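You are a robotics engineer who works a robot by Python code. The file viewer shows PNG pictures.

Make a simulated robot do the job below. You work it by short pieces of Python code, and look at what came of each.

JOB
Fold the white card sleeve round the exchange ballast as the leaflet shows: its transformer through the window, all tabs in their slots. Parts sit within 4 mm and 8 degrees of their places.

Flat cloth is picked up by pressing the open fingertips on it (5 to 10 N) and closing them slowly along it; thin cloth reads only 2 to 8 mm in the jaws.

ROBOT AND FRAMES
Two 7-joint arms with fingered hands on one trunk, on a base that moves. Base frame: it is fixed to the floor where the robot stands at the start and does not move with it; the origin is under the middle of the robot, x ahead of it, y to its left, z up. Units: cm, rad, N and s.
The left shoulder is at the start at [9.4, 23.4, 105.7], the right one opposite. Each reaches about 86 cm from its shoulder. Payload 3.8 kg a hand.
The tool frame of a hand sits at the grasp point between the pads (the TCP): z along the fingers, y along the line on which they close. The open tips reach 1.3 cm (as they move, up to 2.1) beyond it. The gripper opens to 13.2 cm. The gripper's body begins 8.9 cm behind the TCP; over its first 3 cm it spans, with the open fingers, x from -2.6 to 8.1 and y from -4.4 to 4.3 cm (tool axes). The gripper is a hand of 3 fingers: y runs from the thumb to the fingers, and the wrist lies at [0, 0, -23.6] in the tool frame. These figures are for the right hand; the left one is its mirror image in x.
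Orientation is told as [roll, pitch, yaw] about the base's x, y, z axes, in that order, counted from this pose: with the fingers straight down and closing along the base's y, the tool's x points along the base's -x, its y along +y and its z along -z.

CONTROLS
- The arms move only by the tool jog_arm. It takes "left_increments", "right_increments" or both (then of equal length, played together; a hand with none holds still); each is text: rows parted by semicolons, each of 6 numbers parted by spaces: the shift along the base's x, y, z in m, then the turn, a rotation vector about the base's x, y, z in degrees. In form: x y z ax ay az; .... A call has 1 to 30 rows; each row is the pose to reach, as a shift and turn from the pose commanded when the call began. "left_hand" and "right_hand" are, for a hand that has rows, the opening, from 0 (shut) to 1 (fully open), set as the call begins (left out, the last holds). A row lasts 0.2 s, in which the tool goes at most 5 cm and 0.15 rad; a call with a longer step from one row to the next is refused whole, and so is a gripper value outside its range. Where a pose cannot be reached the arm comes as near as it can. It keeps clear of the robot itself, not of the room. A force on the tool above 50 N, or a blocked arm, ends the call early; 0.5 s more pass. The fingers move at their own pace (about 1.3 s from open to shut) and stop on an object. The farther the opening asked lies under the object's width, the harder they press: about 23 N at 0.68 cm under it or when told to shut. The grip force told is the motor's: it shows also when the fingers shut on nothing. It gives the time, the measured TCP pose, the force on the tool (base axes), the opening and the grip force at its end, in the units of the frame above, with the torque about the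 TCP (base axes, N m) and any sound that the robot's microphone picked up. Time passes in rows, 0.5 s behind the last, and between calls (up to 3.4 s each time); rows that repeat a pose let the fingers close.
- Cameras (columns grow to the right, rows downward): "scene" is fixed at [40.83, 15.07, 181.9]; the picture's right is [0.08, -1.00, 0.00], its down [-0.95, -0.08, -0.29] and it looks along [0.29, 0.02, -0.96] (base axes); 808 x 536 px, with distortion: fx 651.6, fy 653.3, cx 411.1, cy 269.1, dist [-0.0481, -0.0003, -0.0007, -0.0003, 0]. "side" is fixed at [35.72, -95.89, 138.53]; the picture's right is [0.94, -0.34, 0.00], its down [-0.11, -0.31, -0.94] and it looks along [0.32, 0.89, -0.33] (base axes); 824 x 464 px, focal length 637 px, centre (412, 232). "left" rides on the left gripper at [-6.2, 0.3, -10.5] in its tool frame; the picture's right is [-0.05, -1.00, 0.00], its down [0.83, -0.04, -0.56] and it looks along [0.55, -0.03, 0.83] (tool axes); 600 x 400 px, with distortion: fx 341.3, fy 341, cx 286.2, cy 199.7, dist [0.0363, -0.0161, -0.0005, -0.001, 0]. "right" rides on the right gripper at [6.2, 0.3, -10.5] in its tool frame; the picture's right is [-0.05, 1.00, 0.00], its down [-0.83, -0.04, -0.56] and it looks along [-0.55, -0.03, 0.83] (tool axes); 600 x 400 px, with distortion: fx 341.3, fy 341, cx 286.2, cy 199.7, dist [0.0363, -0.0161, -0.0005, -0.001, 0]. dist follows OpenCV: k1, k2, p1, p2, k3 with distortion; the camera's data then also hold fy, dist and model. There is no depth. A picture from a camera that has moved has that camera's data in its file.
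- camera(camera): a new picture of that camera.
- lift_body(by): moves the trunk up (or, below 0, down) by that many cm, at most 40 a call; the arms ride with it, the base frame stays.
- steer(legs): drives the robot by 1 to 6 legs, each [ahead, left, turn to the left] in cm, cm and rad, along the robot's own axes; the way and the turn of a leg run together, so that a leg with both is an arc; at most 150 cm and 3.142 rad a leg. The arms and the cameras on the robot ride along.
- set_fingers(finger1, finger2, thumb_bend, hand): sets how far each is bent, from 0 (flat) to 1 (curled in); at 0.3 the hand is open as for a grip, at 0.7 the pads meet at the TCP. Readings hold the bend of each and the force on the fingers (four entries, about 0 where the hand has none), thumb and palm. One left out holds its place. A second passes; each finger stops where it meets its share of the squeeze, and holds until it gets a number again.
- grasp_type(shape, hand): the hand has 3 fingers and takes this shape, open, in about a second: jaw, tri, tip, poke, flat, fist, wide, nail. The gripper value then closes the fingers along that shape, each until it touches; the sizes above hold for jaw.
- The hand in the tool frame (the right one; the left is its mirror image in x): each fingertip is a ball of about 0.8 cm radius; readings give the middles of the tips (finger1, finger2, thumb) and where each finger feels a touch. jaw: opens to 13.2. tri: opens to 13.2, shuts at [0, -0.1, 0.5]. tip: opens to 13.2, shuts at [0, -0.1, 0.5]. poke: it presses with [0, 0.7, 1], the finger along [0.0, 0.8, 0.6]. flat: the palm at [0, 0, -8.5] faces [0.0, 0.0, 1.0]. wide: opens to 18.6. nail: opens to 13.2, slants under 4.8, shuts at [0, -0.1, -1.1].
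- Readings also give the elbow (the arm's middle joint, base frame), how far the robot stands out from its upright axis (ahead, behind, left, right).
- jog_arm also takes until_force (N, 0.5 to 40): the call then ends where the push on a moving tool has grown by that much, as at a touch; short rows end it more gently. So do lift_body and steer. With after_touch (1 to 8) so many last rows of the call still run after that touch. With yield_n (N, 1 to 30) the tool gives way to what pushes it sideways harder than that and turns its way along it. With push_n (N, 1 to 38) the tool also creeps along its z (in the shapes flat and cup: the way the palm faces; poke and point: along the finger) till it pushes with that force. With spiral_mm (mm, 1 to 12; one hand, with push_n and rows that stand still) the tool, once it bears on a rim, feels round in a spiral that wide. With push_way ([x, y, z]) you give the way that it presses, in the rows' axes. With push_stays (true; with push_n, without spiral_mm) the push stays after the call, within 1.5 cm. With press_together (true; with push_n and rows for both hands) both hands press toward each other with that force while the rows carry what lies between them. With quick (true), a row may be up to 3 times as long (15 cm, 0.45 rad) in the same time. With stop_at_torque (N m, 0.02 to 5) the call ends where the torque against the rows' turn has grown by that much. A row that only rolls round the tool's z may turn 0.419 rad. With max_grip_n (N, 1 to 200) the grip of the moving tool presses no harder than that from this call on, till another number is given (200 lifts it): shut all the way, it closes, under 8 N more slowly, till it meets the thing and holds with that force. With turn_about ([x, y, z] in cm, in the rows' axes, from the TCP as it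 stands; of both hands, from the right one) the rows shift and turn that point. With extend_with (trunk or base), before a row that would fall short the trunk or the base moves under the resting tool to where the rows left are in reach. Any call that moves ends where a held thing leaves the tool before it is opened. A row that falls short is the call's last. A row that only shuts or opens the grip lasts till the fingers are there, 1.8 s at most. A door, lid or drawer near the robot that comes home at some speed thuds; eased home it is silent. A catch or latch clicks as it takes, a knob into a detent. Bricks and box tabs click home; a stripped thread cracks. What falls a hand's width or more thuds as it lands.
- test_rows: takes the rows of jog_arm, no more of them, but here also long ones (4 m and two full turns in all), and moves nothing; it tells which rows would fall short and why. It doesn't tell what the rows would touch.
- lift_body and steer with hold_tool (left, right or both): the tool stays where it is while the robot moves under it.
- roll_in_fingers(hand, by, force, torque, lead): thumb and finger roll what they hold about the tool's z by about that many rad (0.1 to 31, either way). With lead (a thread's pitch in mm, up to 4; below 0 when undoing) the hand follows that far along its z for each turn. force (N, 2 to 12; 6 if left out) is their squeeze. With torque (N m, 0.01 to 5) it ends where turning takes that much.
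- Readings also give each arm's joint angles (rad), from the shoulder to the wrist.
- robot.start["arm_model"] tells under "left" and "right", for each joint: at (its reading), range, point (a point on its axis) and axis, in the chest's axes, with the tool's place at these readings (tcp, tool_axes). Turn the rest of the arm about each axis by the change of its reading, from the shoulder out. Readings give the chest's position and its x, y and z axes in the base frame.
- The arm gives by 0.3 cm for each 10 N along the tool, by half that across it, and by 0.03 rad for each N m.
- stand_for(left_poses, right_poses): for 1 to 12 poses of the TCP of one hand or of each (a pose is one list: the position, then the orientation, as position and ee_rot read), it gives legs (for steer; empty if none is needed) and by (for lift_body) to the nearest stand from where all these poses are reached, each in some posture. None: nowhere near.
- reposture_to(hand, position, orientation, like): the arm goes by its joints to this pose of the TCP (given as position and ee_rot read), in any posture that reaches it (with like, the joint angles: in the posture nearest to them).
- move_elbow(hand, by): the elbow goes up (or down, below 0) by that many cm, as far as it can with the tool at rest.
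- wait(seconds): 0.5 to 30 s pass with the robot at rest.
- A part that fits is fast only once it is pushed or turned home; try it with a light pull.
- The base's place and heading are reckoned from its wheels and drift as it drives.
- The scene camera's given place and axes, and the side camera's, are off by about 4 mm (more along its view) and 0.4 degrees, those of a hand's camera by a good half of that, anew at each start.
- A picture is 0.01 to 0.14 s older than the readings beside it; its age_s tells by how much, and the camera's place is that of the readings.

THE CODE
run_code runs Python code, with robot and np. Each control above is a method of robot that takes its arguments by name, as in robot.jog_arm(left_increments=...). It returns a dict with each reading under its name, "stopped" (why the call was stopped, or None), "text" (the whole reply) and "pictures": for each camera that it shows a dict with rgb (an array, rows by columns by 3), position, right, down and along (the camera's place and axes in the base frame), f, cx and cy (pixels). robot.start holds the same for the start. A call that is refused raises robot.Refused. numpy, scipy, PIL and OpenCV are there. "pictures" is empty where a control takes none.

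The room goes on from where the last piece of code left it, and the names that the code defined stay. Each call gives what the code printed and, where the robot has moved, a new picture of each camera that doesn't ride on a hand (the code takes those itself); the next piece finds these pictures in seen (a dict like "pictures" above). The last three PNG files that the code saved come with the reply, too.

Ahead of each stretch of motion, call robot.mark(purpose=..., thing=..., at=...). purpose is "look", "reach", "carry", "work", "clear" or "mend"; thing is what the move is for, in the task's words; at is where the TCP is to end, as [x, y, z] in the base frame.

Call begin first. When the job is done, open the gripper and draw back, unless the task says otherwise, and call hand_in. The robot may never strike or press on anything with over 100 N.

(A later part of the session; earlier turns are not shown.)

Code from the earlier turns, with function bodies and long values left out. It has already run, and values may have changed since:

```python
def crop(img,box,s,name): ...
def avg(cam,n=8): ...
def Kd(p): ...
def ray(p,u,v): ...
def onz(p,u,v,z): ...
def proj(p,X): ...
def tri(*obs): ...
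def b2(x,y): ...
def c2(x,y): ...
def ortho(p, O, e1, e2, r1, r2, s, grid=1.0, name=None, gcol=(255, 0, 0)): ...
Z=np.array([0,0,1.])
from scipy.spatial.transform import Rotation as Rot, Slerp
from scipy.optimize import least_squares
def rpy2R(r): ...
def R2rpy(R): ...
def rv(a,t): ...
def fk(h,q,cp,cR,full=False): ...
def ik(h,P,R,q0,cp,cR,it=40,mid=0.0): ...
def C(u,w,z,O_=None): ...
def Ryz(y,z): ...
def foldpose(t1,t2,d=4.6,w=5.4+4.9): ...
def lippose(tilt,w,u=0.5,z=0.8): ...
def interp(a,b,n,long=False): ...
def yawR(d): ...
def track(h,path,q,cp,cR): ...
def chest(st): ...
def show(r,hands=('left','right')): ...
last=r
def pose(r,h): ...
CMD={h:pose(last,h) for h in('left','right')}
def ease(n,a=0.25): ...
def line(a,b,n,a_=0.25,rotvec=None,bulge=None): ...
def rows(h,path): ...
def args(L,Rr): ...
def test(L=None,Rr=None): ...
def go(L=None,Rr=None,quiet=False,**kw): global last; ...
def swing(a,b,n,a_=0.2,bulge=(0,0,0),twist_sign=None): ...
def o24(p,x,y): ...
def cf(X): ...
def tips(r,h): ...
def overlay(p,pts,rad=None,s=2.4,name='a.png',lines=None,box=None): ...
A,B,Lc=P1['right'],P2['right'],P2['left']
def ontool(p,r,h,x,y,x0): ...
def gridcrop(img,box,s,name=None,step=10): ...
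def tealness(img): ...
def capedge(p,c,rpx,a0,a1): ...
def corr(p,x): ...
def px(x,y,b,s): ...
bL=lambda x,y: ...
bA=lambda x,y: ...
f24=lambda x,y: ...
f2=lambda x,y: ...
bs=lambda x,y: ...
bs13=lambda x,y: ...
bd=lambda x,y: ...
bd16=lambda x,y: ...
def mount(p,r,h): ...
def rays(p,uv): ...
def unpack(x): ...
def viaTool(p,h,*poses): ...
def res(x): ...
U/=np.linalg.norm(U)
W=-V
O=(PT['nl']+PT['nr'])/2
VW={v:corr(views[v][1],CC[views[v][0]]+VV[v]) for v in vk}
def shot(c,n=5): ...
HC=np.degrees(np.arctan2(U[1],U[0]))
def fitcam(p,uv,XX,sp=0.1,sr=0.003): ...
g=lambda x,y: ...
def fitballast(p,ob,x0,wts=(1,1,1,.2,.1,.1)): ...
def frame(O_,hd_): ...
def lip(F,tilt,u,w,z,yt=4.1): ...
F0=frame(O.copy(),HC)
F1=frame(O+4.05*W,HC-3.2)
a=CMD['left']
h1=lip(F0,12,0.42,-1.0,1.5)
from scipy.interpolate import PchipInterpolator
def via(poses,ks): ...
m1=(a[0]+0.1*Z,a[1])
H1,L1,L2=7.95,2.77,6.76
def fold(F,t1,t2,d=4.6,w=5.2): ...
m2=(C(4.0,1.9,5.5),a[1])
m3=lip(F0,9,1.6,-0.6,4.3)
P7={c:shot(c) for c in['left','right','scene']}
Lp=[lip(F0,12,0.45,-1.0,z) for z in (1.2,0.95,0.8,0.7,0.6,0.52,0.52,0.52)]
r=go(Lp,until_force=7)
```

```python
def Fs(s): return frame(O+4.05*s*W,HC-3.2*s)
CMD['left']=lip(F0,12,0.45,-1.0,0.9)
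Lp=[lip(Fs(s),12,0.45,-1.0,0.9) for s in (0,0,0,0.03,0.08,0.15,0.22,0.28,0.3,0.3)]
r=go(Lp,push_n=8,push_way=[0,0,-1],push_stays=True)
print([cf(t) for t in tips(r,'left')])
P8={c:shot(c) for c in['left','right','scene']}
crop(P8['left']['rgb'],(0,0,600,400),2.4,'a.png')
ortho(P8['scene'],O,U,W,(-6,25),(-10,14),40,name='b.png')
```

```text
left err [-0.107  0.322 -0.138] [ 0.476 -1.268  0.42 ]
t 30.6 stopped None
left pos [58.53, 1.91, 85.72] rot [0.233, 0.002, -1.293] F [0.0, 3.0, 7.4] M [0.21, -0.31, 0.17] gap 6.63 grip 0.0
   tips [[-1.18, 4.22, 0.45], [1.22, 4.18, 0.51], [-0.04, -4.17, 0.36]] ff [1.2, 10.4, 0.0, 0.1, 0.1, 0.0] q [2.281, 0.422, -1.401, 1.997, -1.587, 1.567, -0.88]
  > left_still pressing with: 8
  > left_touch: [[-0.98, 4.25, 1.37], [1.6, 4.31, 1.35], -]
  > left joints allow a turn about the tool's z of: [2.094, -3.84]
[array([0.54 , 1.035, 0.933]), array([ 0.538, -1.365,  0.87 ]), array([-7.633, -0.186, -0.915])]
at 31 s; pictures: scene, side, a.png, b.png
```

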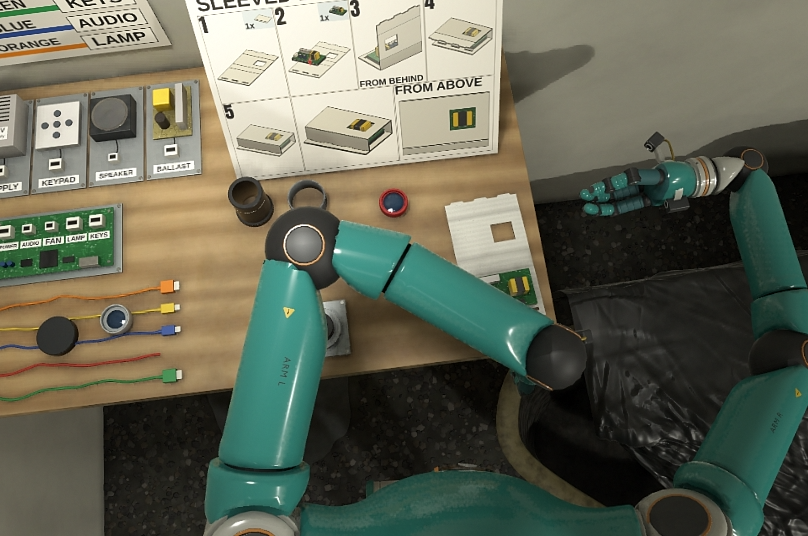

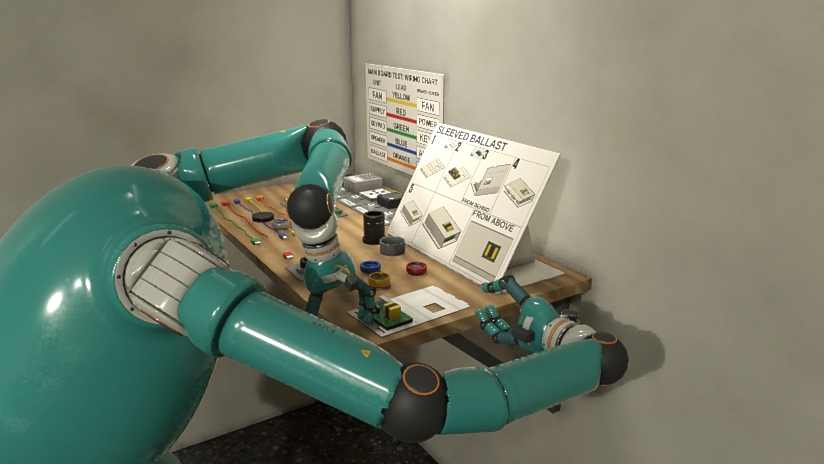

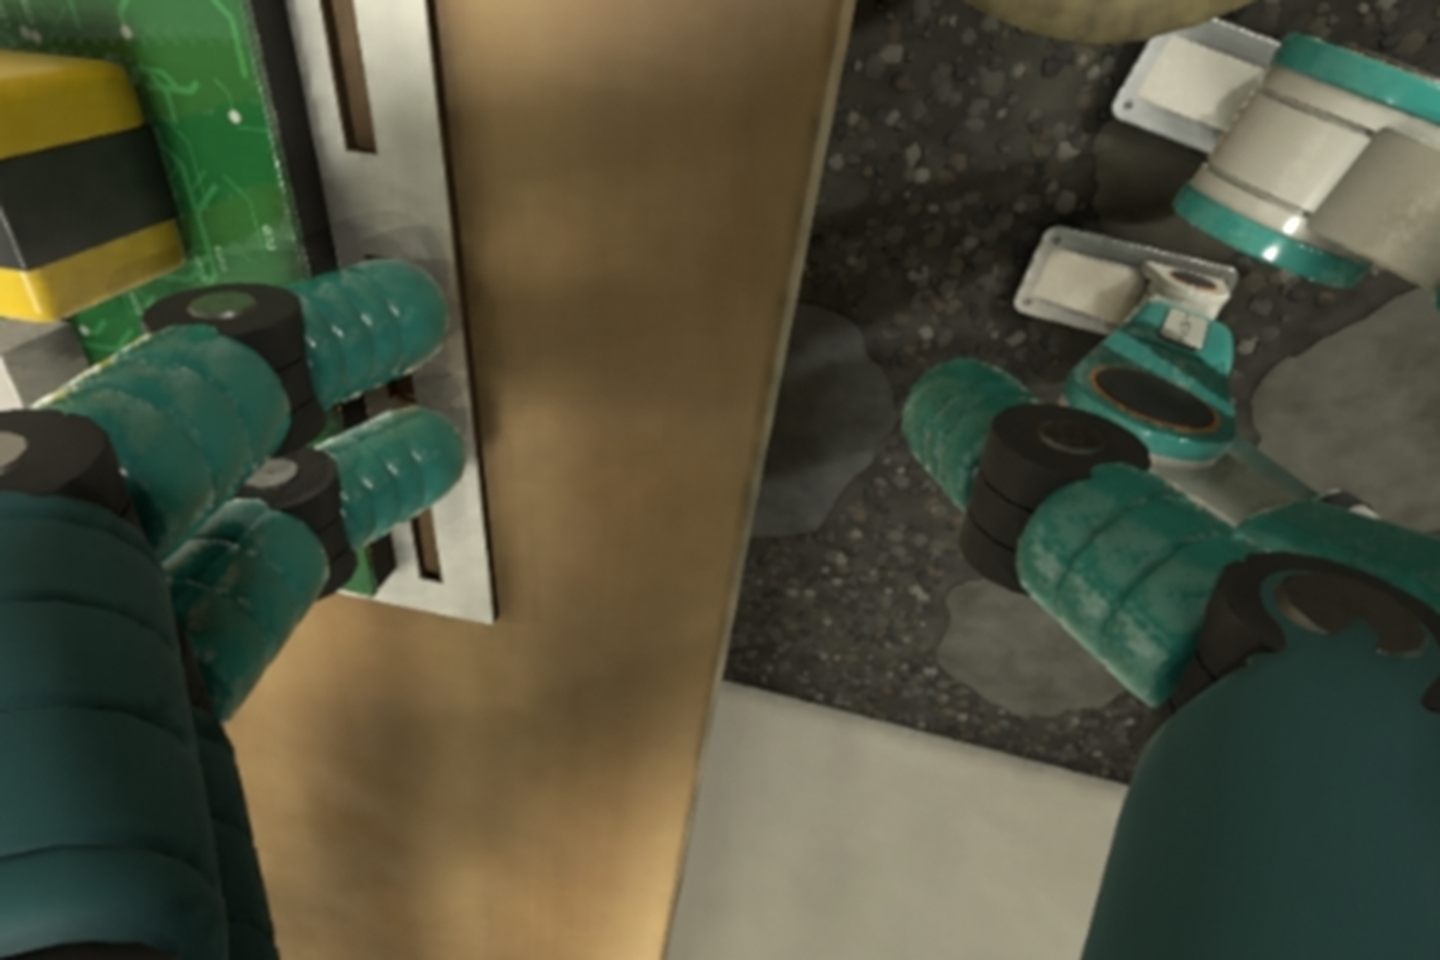

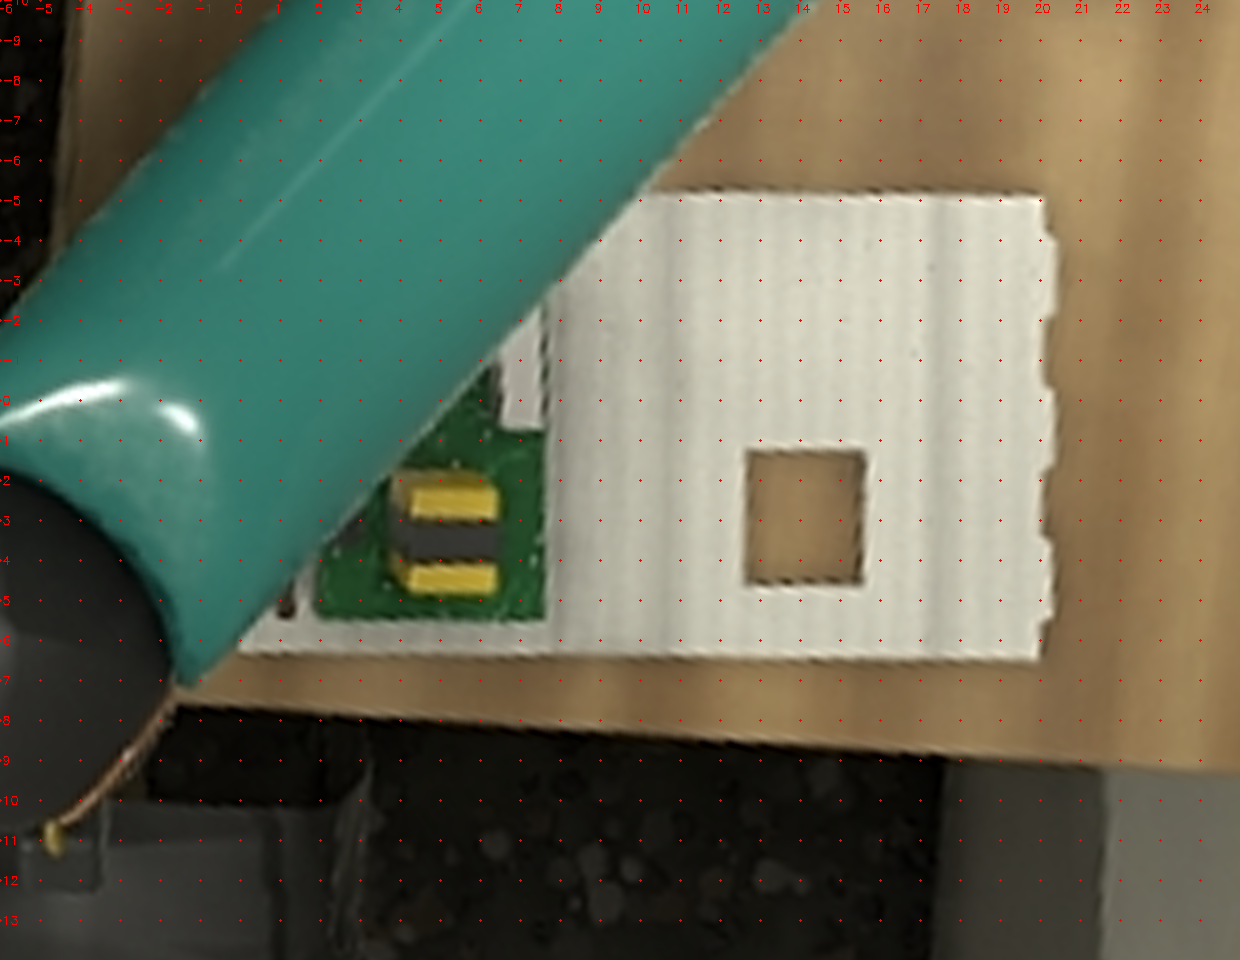

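```python
def lip2(F,u,w,z,roll,tilt=12):
    P,R=lip(F,tilt,u,w,z);c=P+R@np.array([0,4.1,.5]);Q=rv(F[1],np.radians(roll));return c+Q@(P-c),Q@R
CMD['left']=lip(Fs(0.3),12,0.45,-1.0,0.9)
ss=0.3+0.8*ease(18,0.25)
Lp=[lip2(Fs(s),0.45,-1.0,0.9,min(1,(i+1)/2)*0.8) for i,s in enumerate(ss)]
Lp+=[Lp[-1]]
r=go(Lp,push_n=8,push_way=[0,0,-1],push_stays=True);NOM=Lp[-1]
print([cf(t) for t in tips(r,'left')])
P9={c:shot(c) for c in['left','right','scene']}
crop(P9['left']['rgb'],(0,0,600,400),2.4,'a.png')
ortho(P9['scene'],O,U,W,(-6,25),(-8,14),40,name='b.png')
crop(P9['right']['rgb'],(0,0,600,400),2.4,'c.png')
```

```text
left err [ 0.053  0.235 -0.208] [ 0.118 -1.241  0.616]
t 34.9 stopped None
left pos [59.61, -1.11, 85.65] rot [0.231, 0.011, -1.334] F [-0.7, 2.9, 8.6] M [-0.01, -0.42, 0.14] gap 6.59 grip 0.1
   tips [[-1.18, 4.22, 0.45], [1.2, 4.12, 0.45], [-0.04, -4.17, 0.36]] ff [8.7, 0.3, 0.1, 0.0, 0.0, 0.1] q [2.293, 0.346, -1.4, 1.873, -1.587, 1.569, -0.967]
  > left_still pressing with: 8
  > left_touch: [[-1.47, 4.29, 1.36], -, -]
  > left joints allow a turn about the tool's z of: [1.92, -4.014]
[array([0.668, 4.413, 0.844]), array([0.69 , 2.031, 0.847]), array([-7.451,  2.842, -0.977])]
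at 35 s; pictures: scene, side, a.png, b.png, c.png
```

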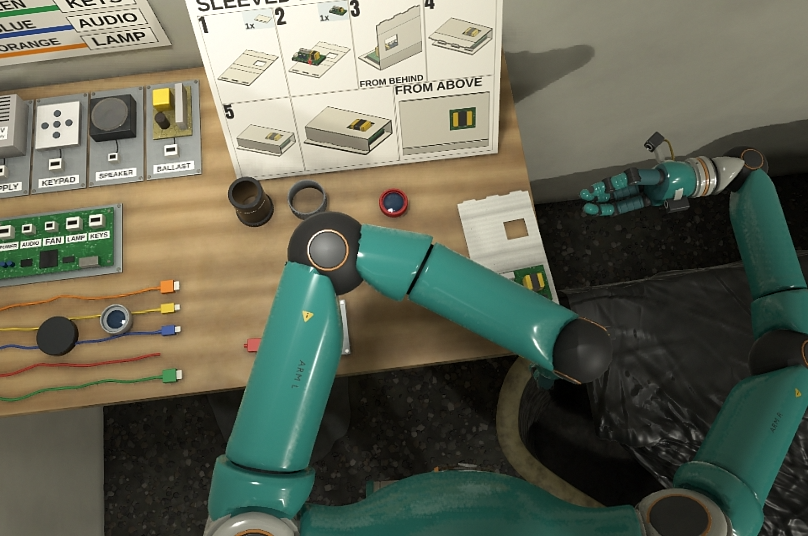

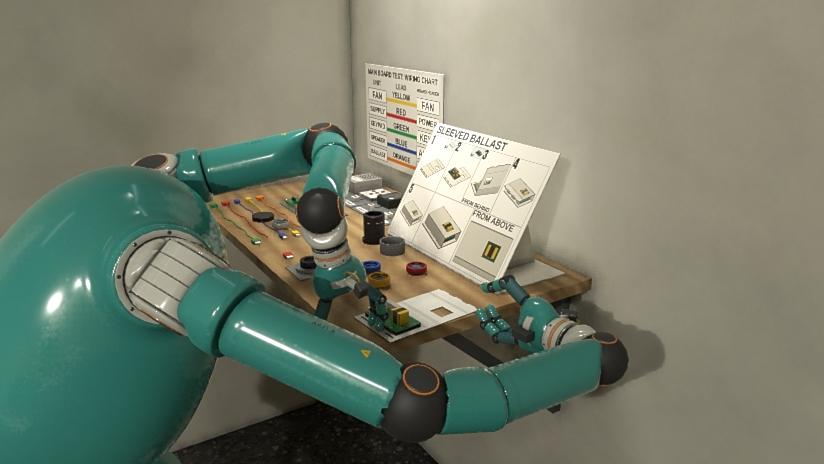

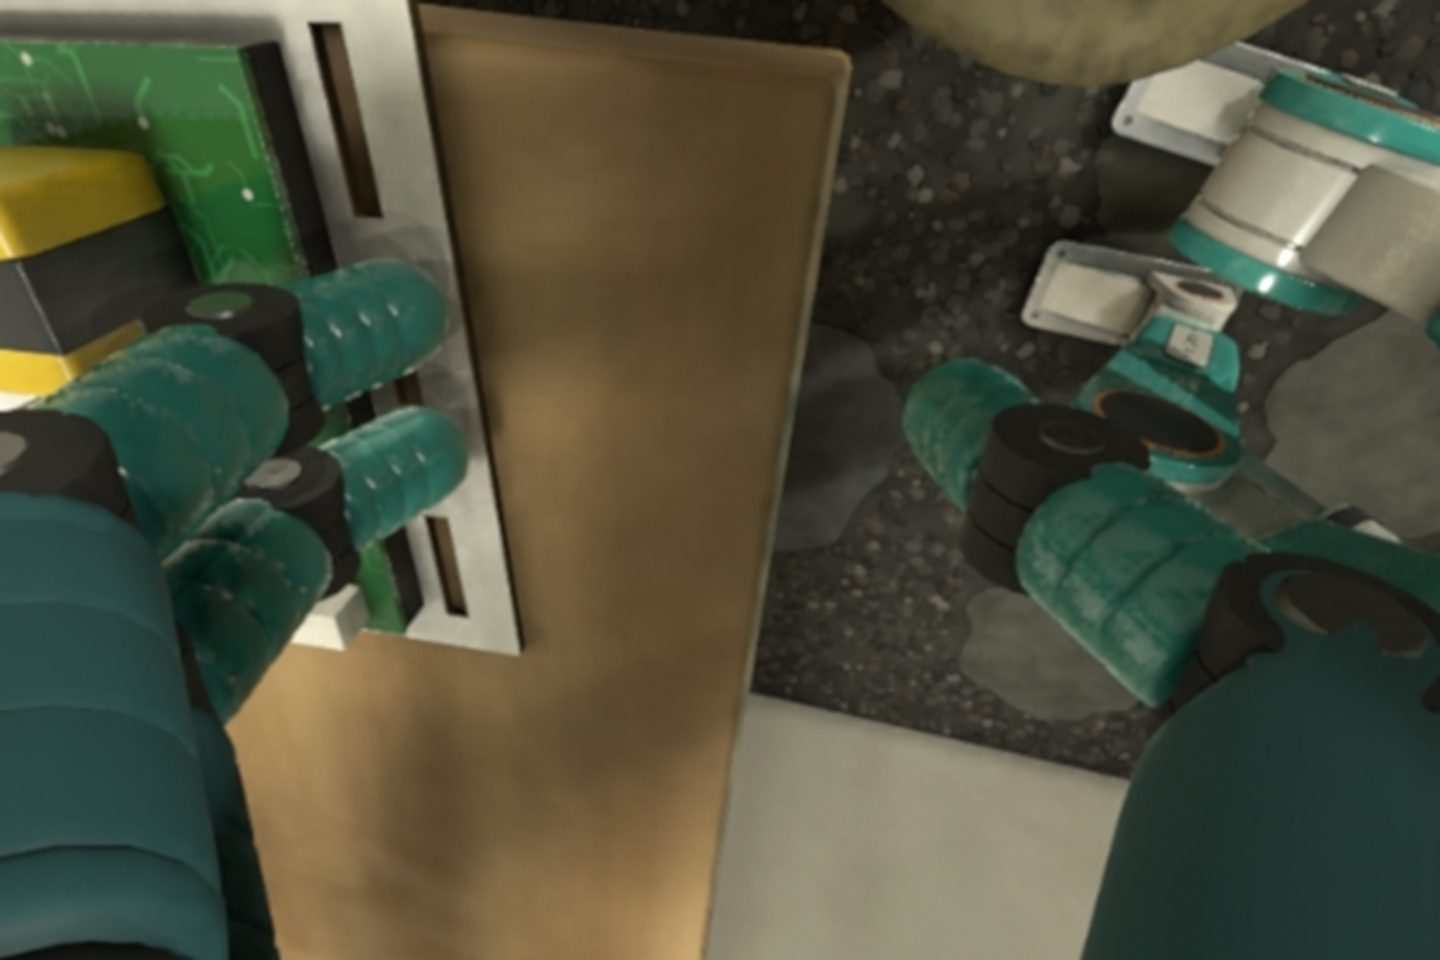

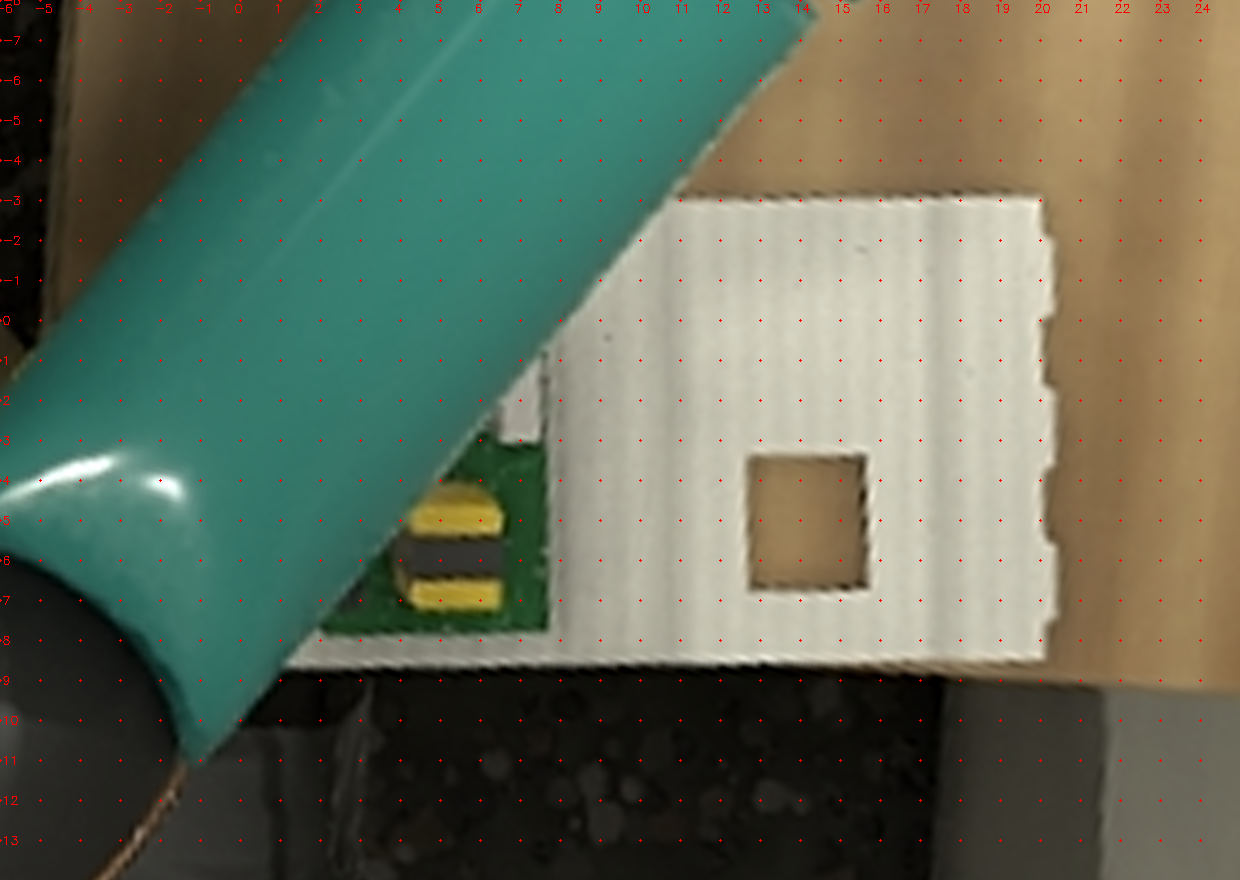

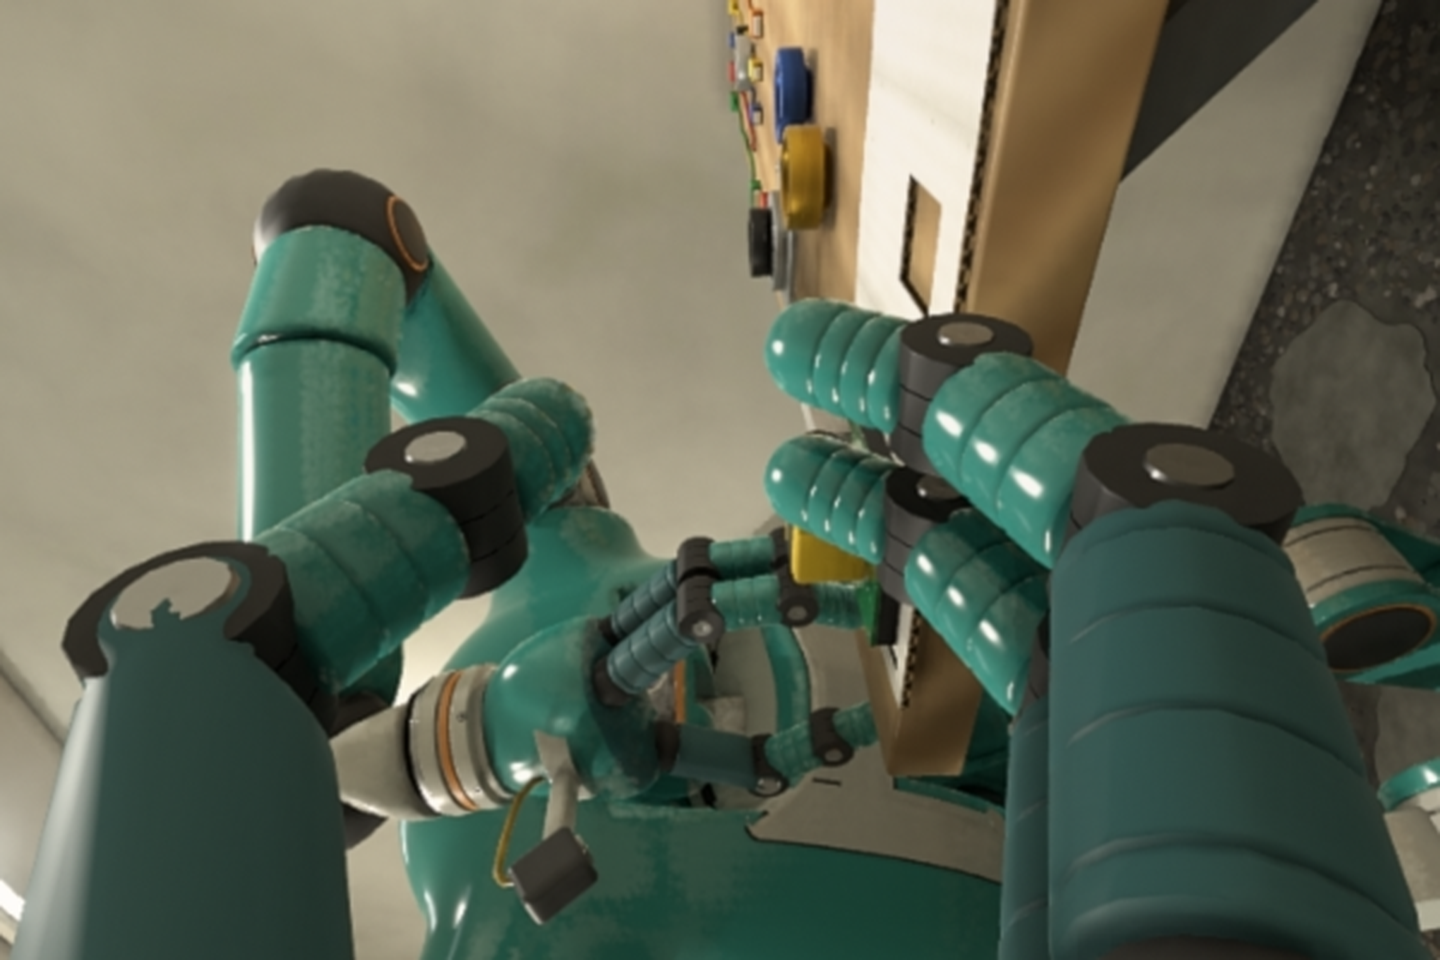

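```python
CMD['left']=NOM
c=NOM[0]+NOM[1]@np.array([0,4.1,.5])
def adj(base,c,dw,yaw,roll,du=0):
    Q=rv(Z,np.radians(yaw))@rv(U,np.radians(roll));return c+Q@(base[0]-c)+dw*W+du*U,Q@base[1]
Lp=[adj(NOM,c,0,0,-0.45)]+[adj(NOM,c,1.1*s,-7*s,-0.45,-0.1*s) for s in ease(7,0.3)]
r=go(Lp,push_n=10,push_way=[0,0,-1],push_stays=True);NOM=Lp[-1]
print([cf(t) for t in tips(r,'left')])
P10={c:shot(c) for c in['left','right','scene']}
crop(P10['left']['rgb'],(0,0,600,400),2.4,'a.png')
ortho(P10['scene'],O,U,W,(-6,25),(-8,14),40,name='b.png')
crop(P10['right']['rgb'],(0,0,600,400),2.4,'c.png')
```

```text
left err [ 0.139  0.245 -0.126] [ 0.157 -1.486  0.69 ]
t 36.6 stopped None
left pos [59.83, -1.69, 85.73] rot [0.236, 0.006, -1.455] F [-0.1, 4.3, 10.6] M [-0.07, -0.55, 0.21] gap 6.52 grip 0.1
   tips [[-1.17, 4.11, 0.48], [1.27, 3.94, 0.48], [-0.04, -4.17, 0.36]] ff [11.5, 0.1, 0.0, 0.1, 0.0, 0.1] q [2.288, 0.347, -1.396, 1.88, -1.613, 1.548, -1.08]
  > left_still pressing with: 10
  > left_touch: [[-1.22, 4.28, 1.38], -, -]
  > left joints allow a turn about the tool's z of: [1.745, -4.189]
[array([0.417, 5.492, 0.896]), array([0.67 , 3.059, 0.871]), array([-7.349,  2.99 , -0.917])]
at 37 s; pictures: scene, side, a.png, b.png, c.png
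```

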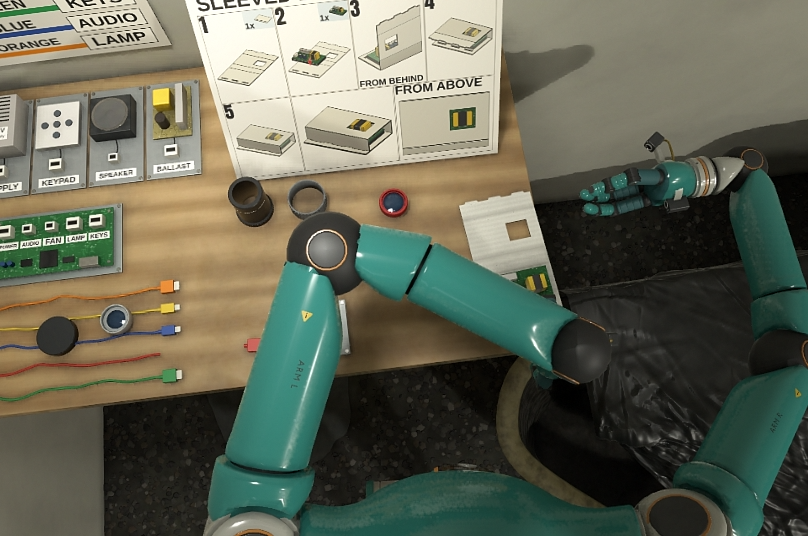

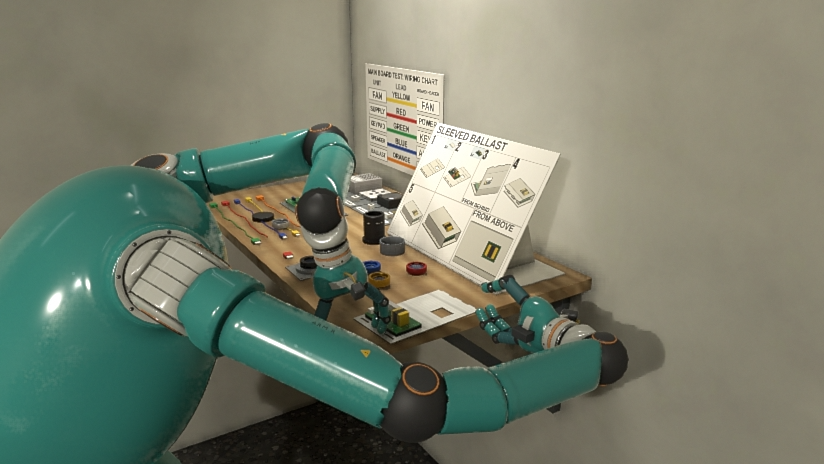

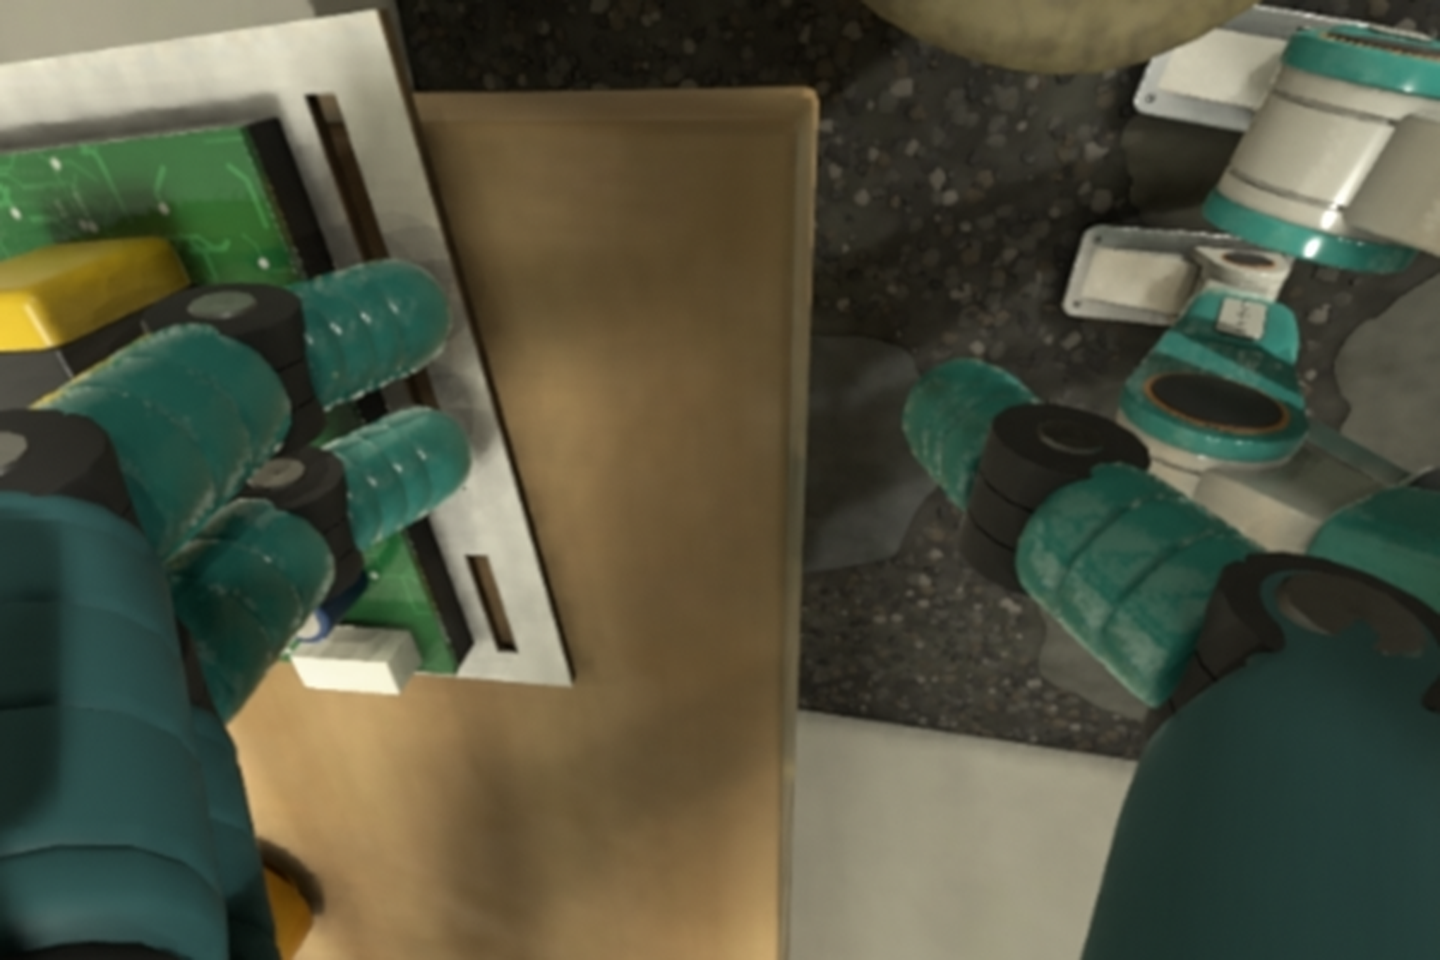

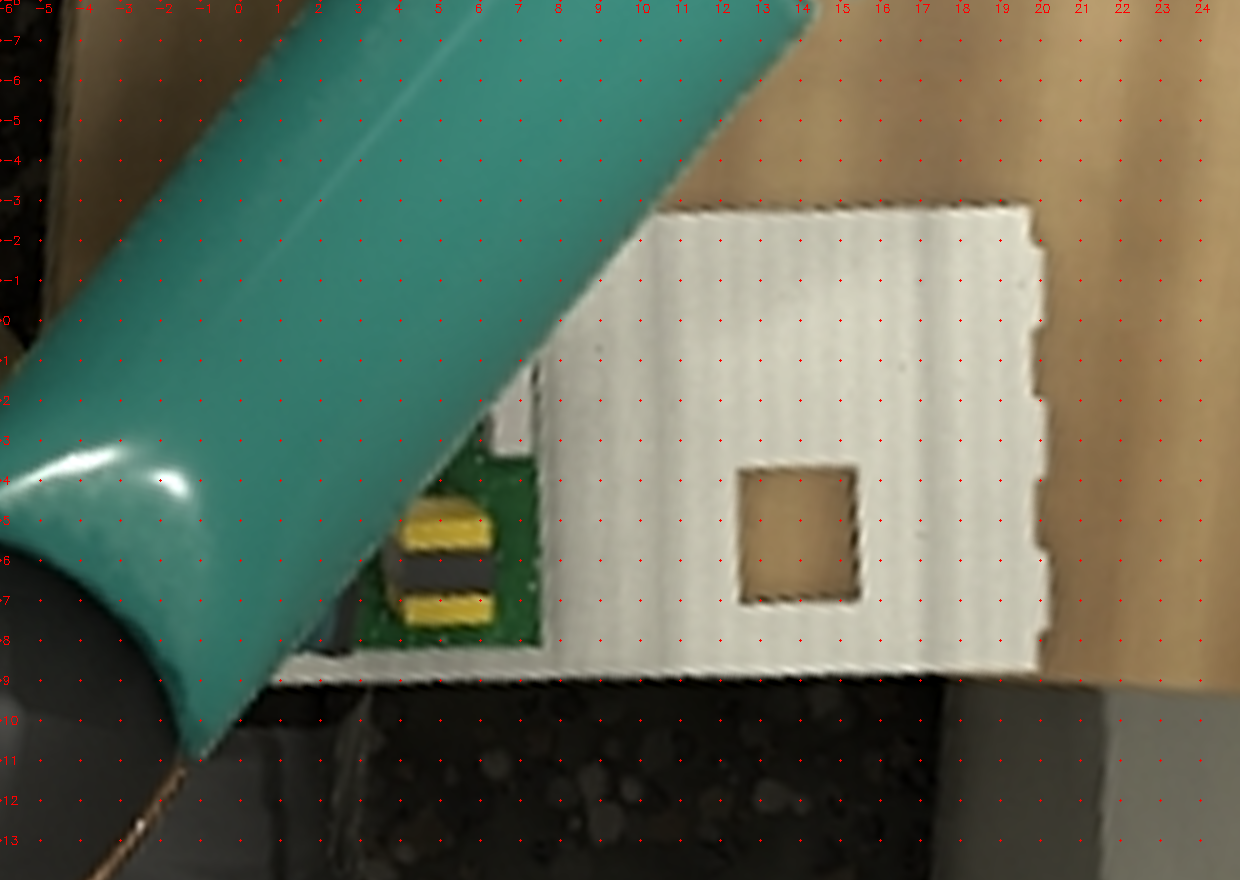

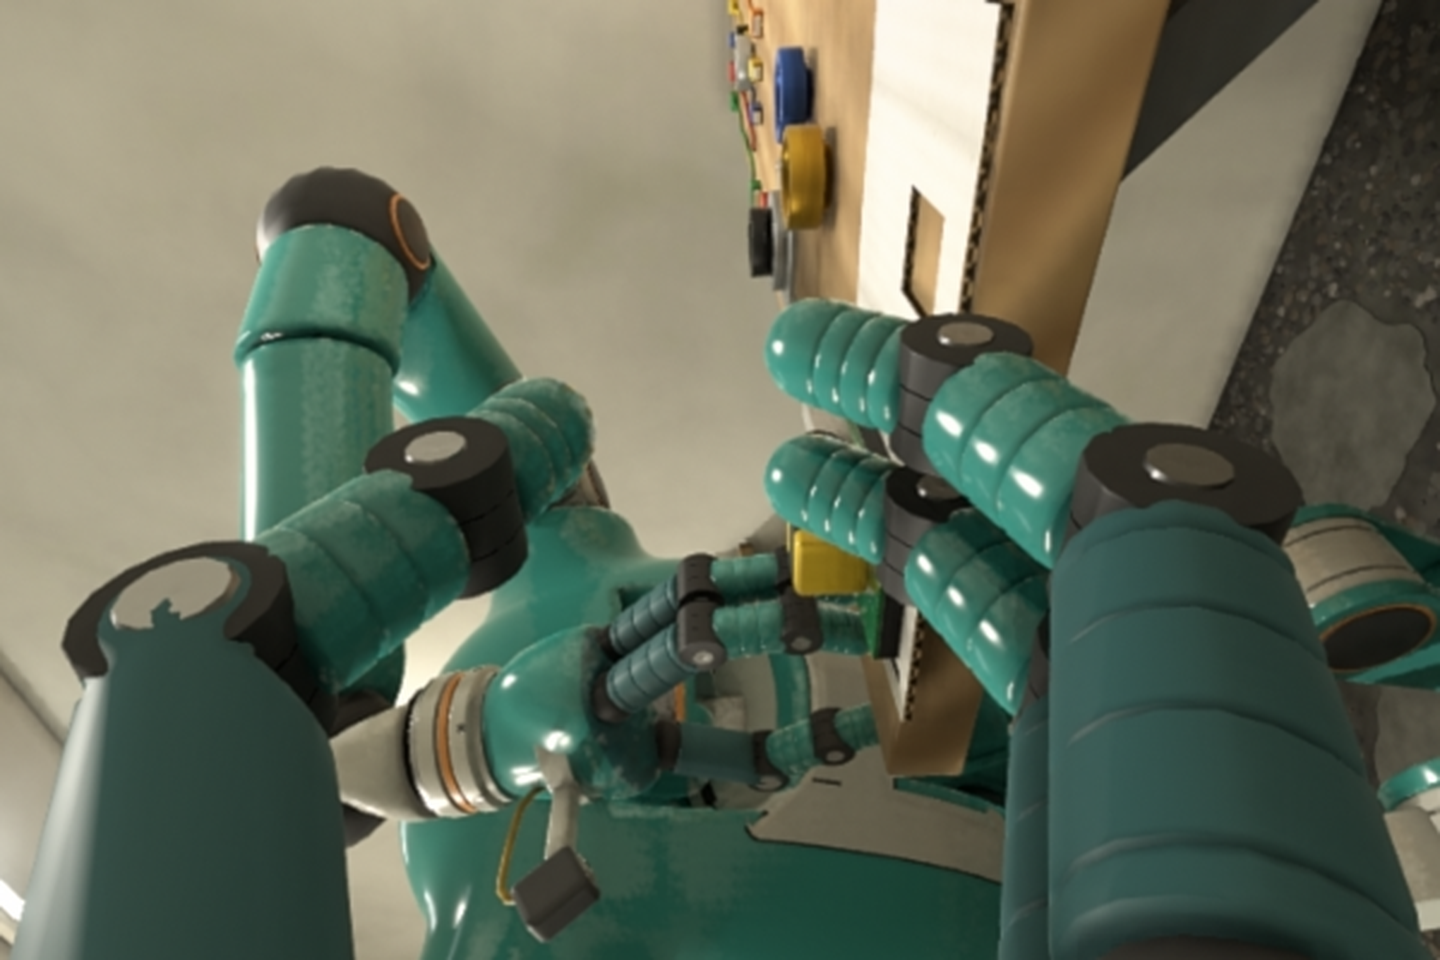

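```python
def fitframe(pairs):
    Xs=np.array([p[0][:2] for p in pairs]);M=np.array([p[1] for p in pairs],float)
    def f(x):
        F=frame(np.array([x[0],x[1],O[2]]),x[2]);return ((F[0]+M[:,:1]*F[1]+M[:,1:2]*F[2])[:,:2]-Xs).ravel()
    s=least_squares(f,[O[0],O[1],HC]);print('frame',s.x,'res',s.fun.round(2));return frame(np.array([s.x[0],s.x[1],O[2]]),s.x[2])
pR=P10['right'];pL=P10['left']
prs=[(C(19.72,-2.88,0),(20,-5.8)),(C(19.97,8.72,0),(20,5.8)),(C(12.45,3.68,0),(12.6,.63)),(C(15.42,3.62,0),(15.6,.63)),(C(15.52,7.0,0),(15.6,3.98)),(C(12.52,7.08,0),(12.6,3.98)),
 (onz(pL,*f24(379,9),O[2]),(0,5.8)),(onz(pL,*f24(572,687),O[2]),(0,-5.8))]
F2=fitframe(prs)
print('R cam',[cf(onz(pR,*f24(x,y),O[2])) for x,y in[(1001,2),(945,218),(914,184),(901,291),(905,718)]])
print('table edge R',[cf(onz(VW['B'],*f24(x,y),O[2]-0.25)) for x,y in[(1015,0),(975,305),(893,772)]])
def onplane(p,u,v,P0_,n):
    r=ray(p,u,v);return p['position']+r*((P0_-p['position'])@n)/(r@n)
nE=rv(Z,np.radians(-3.2))@W
print('table bottom',[cf(onplane(VW['B'],*f24(x,y),C(15.3,8.63,0),nE)) for x,y in[(1165,0),(1075,340),(962,773)]])
for w_ in(2,4,6): print('bracket',w_,cf(onplane(VW['sd'],445,335,C(0,w_,0),nE)),cf(onplane(VW['sd'],547,405,C(0,w_,0),nE)),[cf(onplane(VW['B'],*f24(x,y),C(0,w_,0),nE)) for x,y in[(1118,180),(1312,0)]])
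ortho(VW['B'],O-0.25*Z,U,W,(8,21),(4,11),90,name='a.png')
```

```text
frame [62.837 -0.393 17.324] res [ 0.02 -0.02 -0.06 -0.04 -0.02 -0.01  0.01 -0.01 -0.04  0.   -0.05  0.04  0.14  0.07  0.01 -0.04]
R cam [array([20.036,  8.8  ,  0.   ]), array([15.543,  7.083,  0.   ]), array([15.57 ,  3.923,  0.   ]), array([12.521,  3.758,  0.   ]), array([0.779, 9.511, 0.   ])]
table edge R [array([20.013,  8.919, -0.25 ]), array([14.194,  9.38 , -0.25 ]), array([-3.526,  8.324, -0.25 ])]
table bottom [array([19.86 ,  8.885, -3.075]), array([12.818,  8.491, -3.088]), array([-4.785,  7.507, -3.056])]
bracket 2 [16.902  2.945 -6.746] [ 46.556   4.603 -33.945] [array([15.038,  2.841, -5.999]), array([19.198,  3.073, -9.62 ])]
bracket 4 [15.314  4.856 -5.39 ] [ 44.296   6.477 -31.973] [array([15.567,  4.87 , -4.994]), array([19.377,  5.083, -8.309])]
bracket 6 [13.726  6.767 -4.033] [ 42.037   8.35  -30.   ] [array([16.096,  6.9  , -3.988]), array([19.555,  7.093, -6.998])]
at 37 s; pictures: a.png
```

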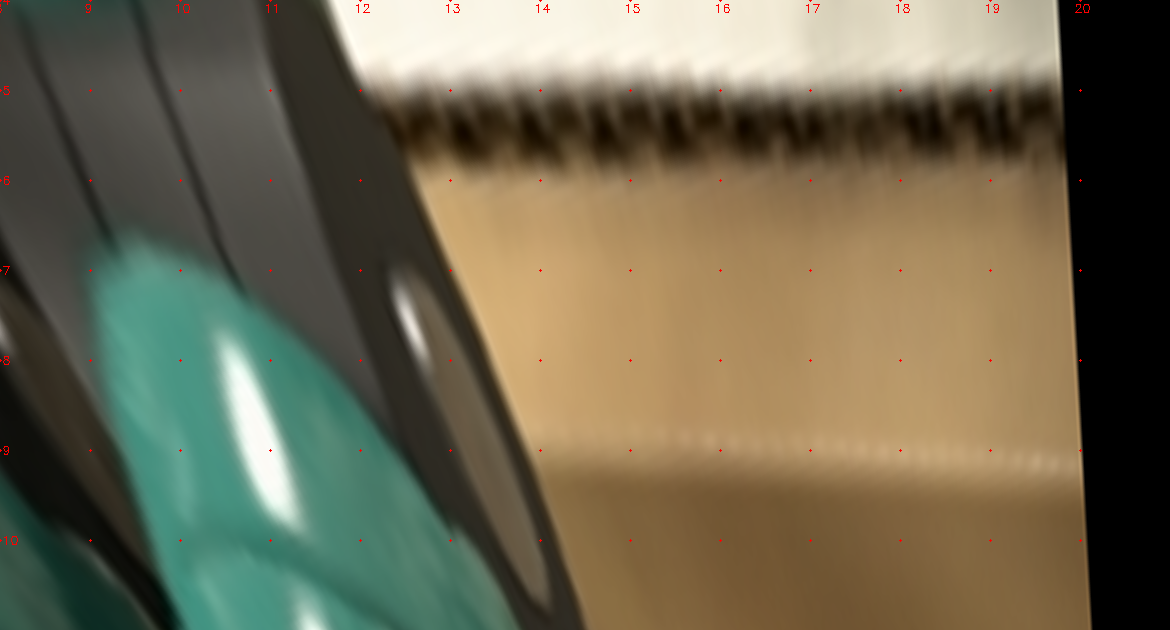

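```python
pin=tips(last,'left')[0].copy();pin[2]=O[2]
def rotF(F,c,deg):
    Q=rv(Z,np.radians(deg));return c+Q@(F[0]-c),Q@F[1],Q@F[2]
def FP(F,u,w,z): return F[0]+u*F[1]+w*F[2]+z*Z
F3=rotF(F2,pin,-7.5);Rr_=Ryz(-Z,-F3[2]);thb=np.array([0,-3.1,0.4])
def thumb_at(X): return X-Rr_@thb,Rr_
T0=FP(F2,15.3,4.9,0)
print(cf(T0),cf(FP(F3,15.3,5.8,0)))
a=CMD['right']
Rp=via([a,thumb_at(T0+4.6*W+2.6*Z),thumb_at(T0+2.6*W+1.5*Z),thumb_at(T0+1.45*Z)],[0,7,10,15])
print(np.array([cf(P+R@np.array([0,3.05,.5])) for P,R in Rp]).round(1))
robot.mark(purpose="reach",thing="white card sleeve",at=thumb_at(T0+0.85*Z)[0].round(1).tolist())
r=go(None,Rp,right_hand=0.34)
print([cf(t) for t in tips(r,'right')]);show(r,['left'])
p=shot('right');crop(p['rgb'],(0,0,600,400),2.4,'a.png');P11=p
```

```text
[15.193  7.91   0.   ] [14.647 10.712  0.   ]
[[15.2 15.6  2.9]
 [15.2 15.2  2.1]
 [15.2 14.8  0.9]
 [15.2 14.2 -0.4]
 [15.2 13.6 -1.7]
 [15.2 13.  -2.8]
 [15.2 12.4 -3.5]
 [15.2 11.8 -4.1]
 [15.2 11.1 -4.5]
 [15.2 10.4 -4.6]
 [15.2  9.8 -4.7]
 [15.2  9.1 -4.7]
 [15.2  8.4 -4.7]
 [15.2  8.  -4.7]
 [15.2  7.8 -4.7]]
right err [-0.16  -0.162 -0.061] [-0.41  -0.246  0.236]
t 39.9 stopped None
right pos [78.81, -1.07, 83.61] rot [-1.563, 0.003, -2.966] F [0.3, 1.3, -0.4] M [0.03, -0.03, -0.01] gap 4.5 grip 0.0
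   tips [[1.23, 2.98, 0.53], [-1.22, 2.98, 0.5], [0.04, -3.05, 0.35]] ff [0.0, 0.0, 0.1, 0.0, 0.0, 0.1] q [1.035, 0.822, -0.347, 1.23, 2.438, -1.4, 1.58]
  > left_still pressing with: 10
  > left_touch: [[-1.17, 4.19, 1.31], -, -]
  > right joints allow a turn about the tool's z of: [1.571, -4.712]
[array([16.234,  8.051, -4.692]), array([13.796,  7.808, -4.699]), array([15.019,  8.049,  1.336])]
t 39.9 stopped None
left pos [59.86, -1.73, 85.74] rot [0.232, 0.004, -1.459] F [0.3, 2.9, 10.2] M [-0.07, -0.37, 0.11] gap 6.53 grip 0.0
   tips [[-1.17, 4.11, 0.48], [1.24, 4.09, 0.44], [-0.04, -4.17, 0.36]] ff [8.9, 0.3, 0.0, 0.1, 0.0, 0.1] q [2.286, 0.347, -1.395, 1.878, -1.611, 1.548, -1.086]
  > left_still pressing with: 10
  > left_touch: [[-1.17, 4.19, 1.31], -, -]
  > right joints allow a turn about the tool's z of: [1.571, -4.712]
at 40 s; pictures: scene, side, a.png
```

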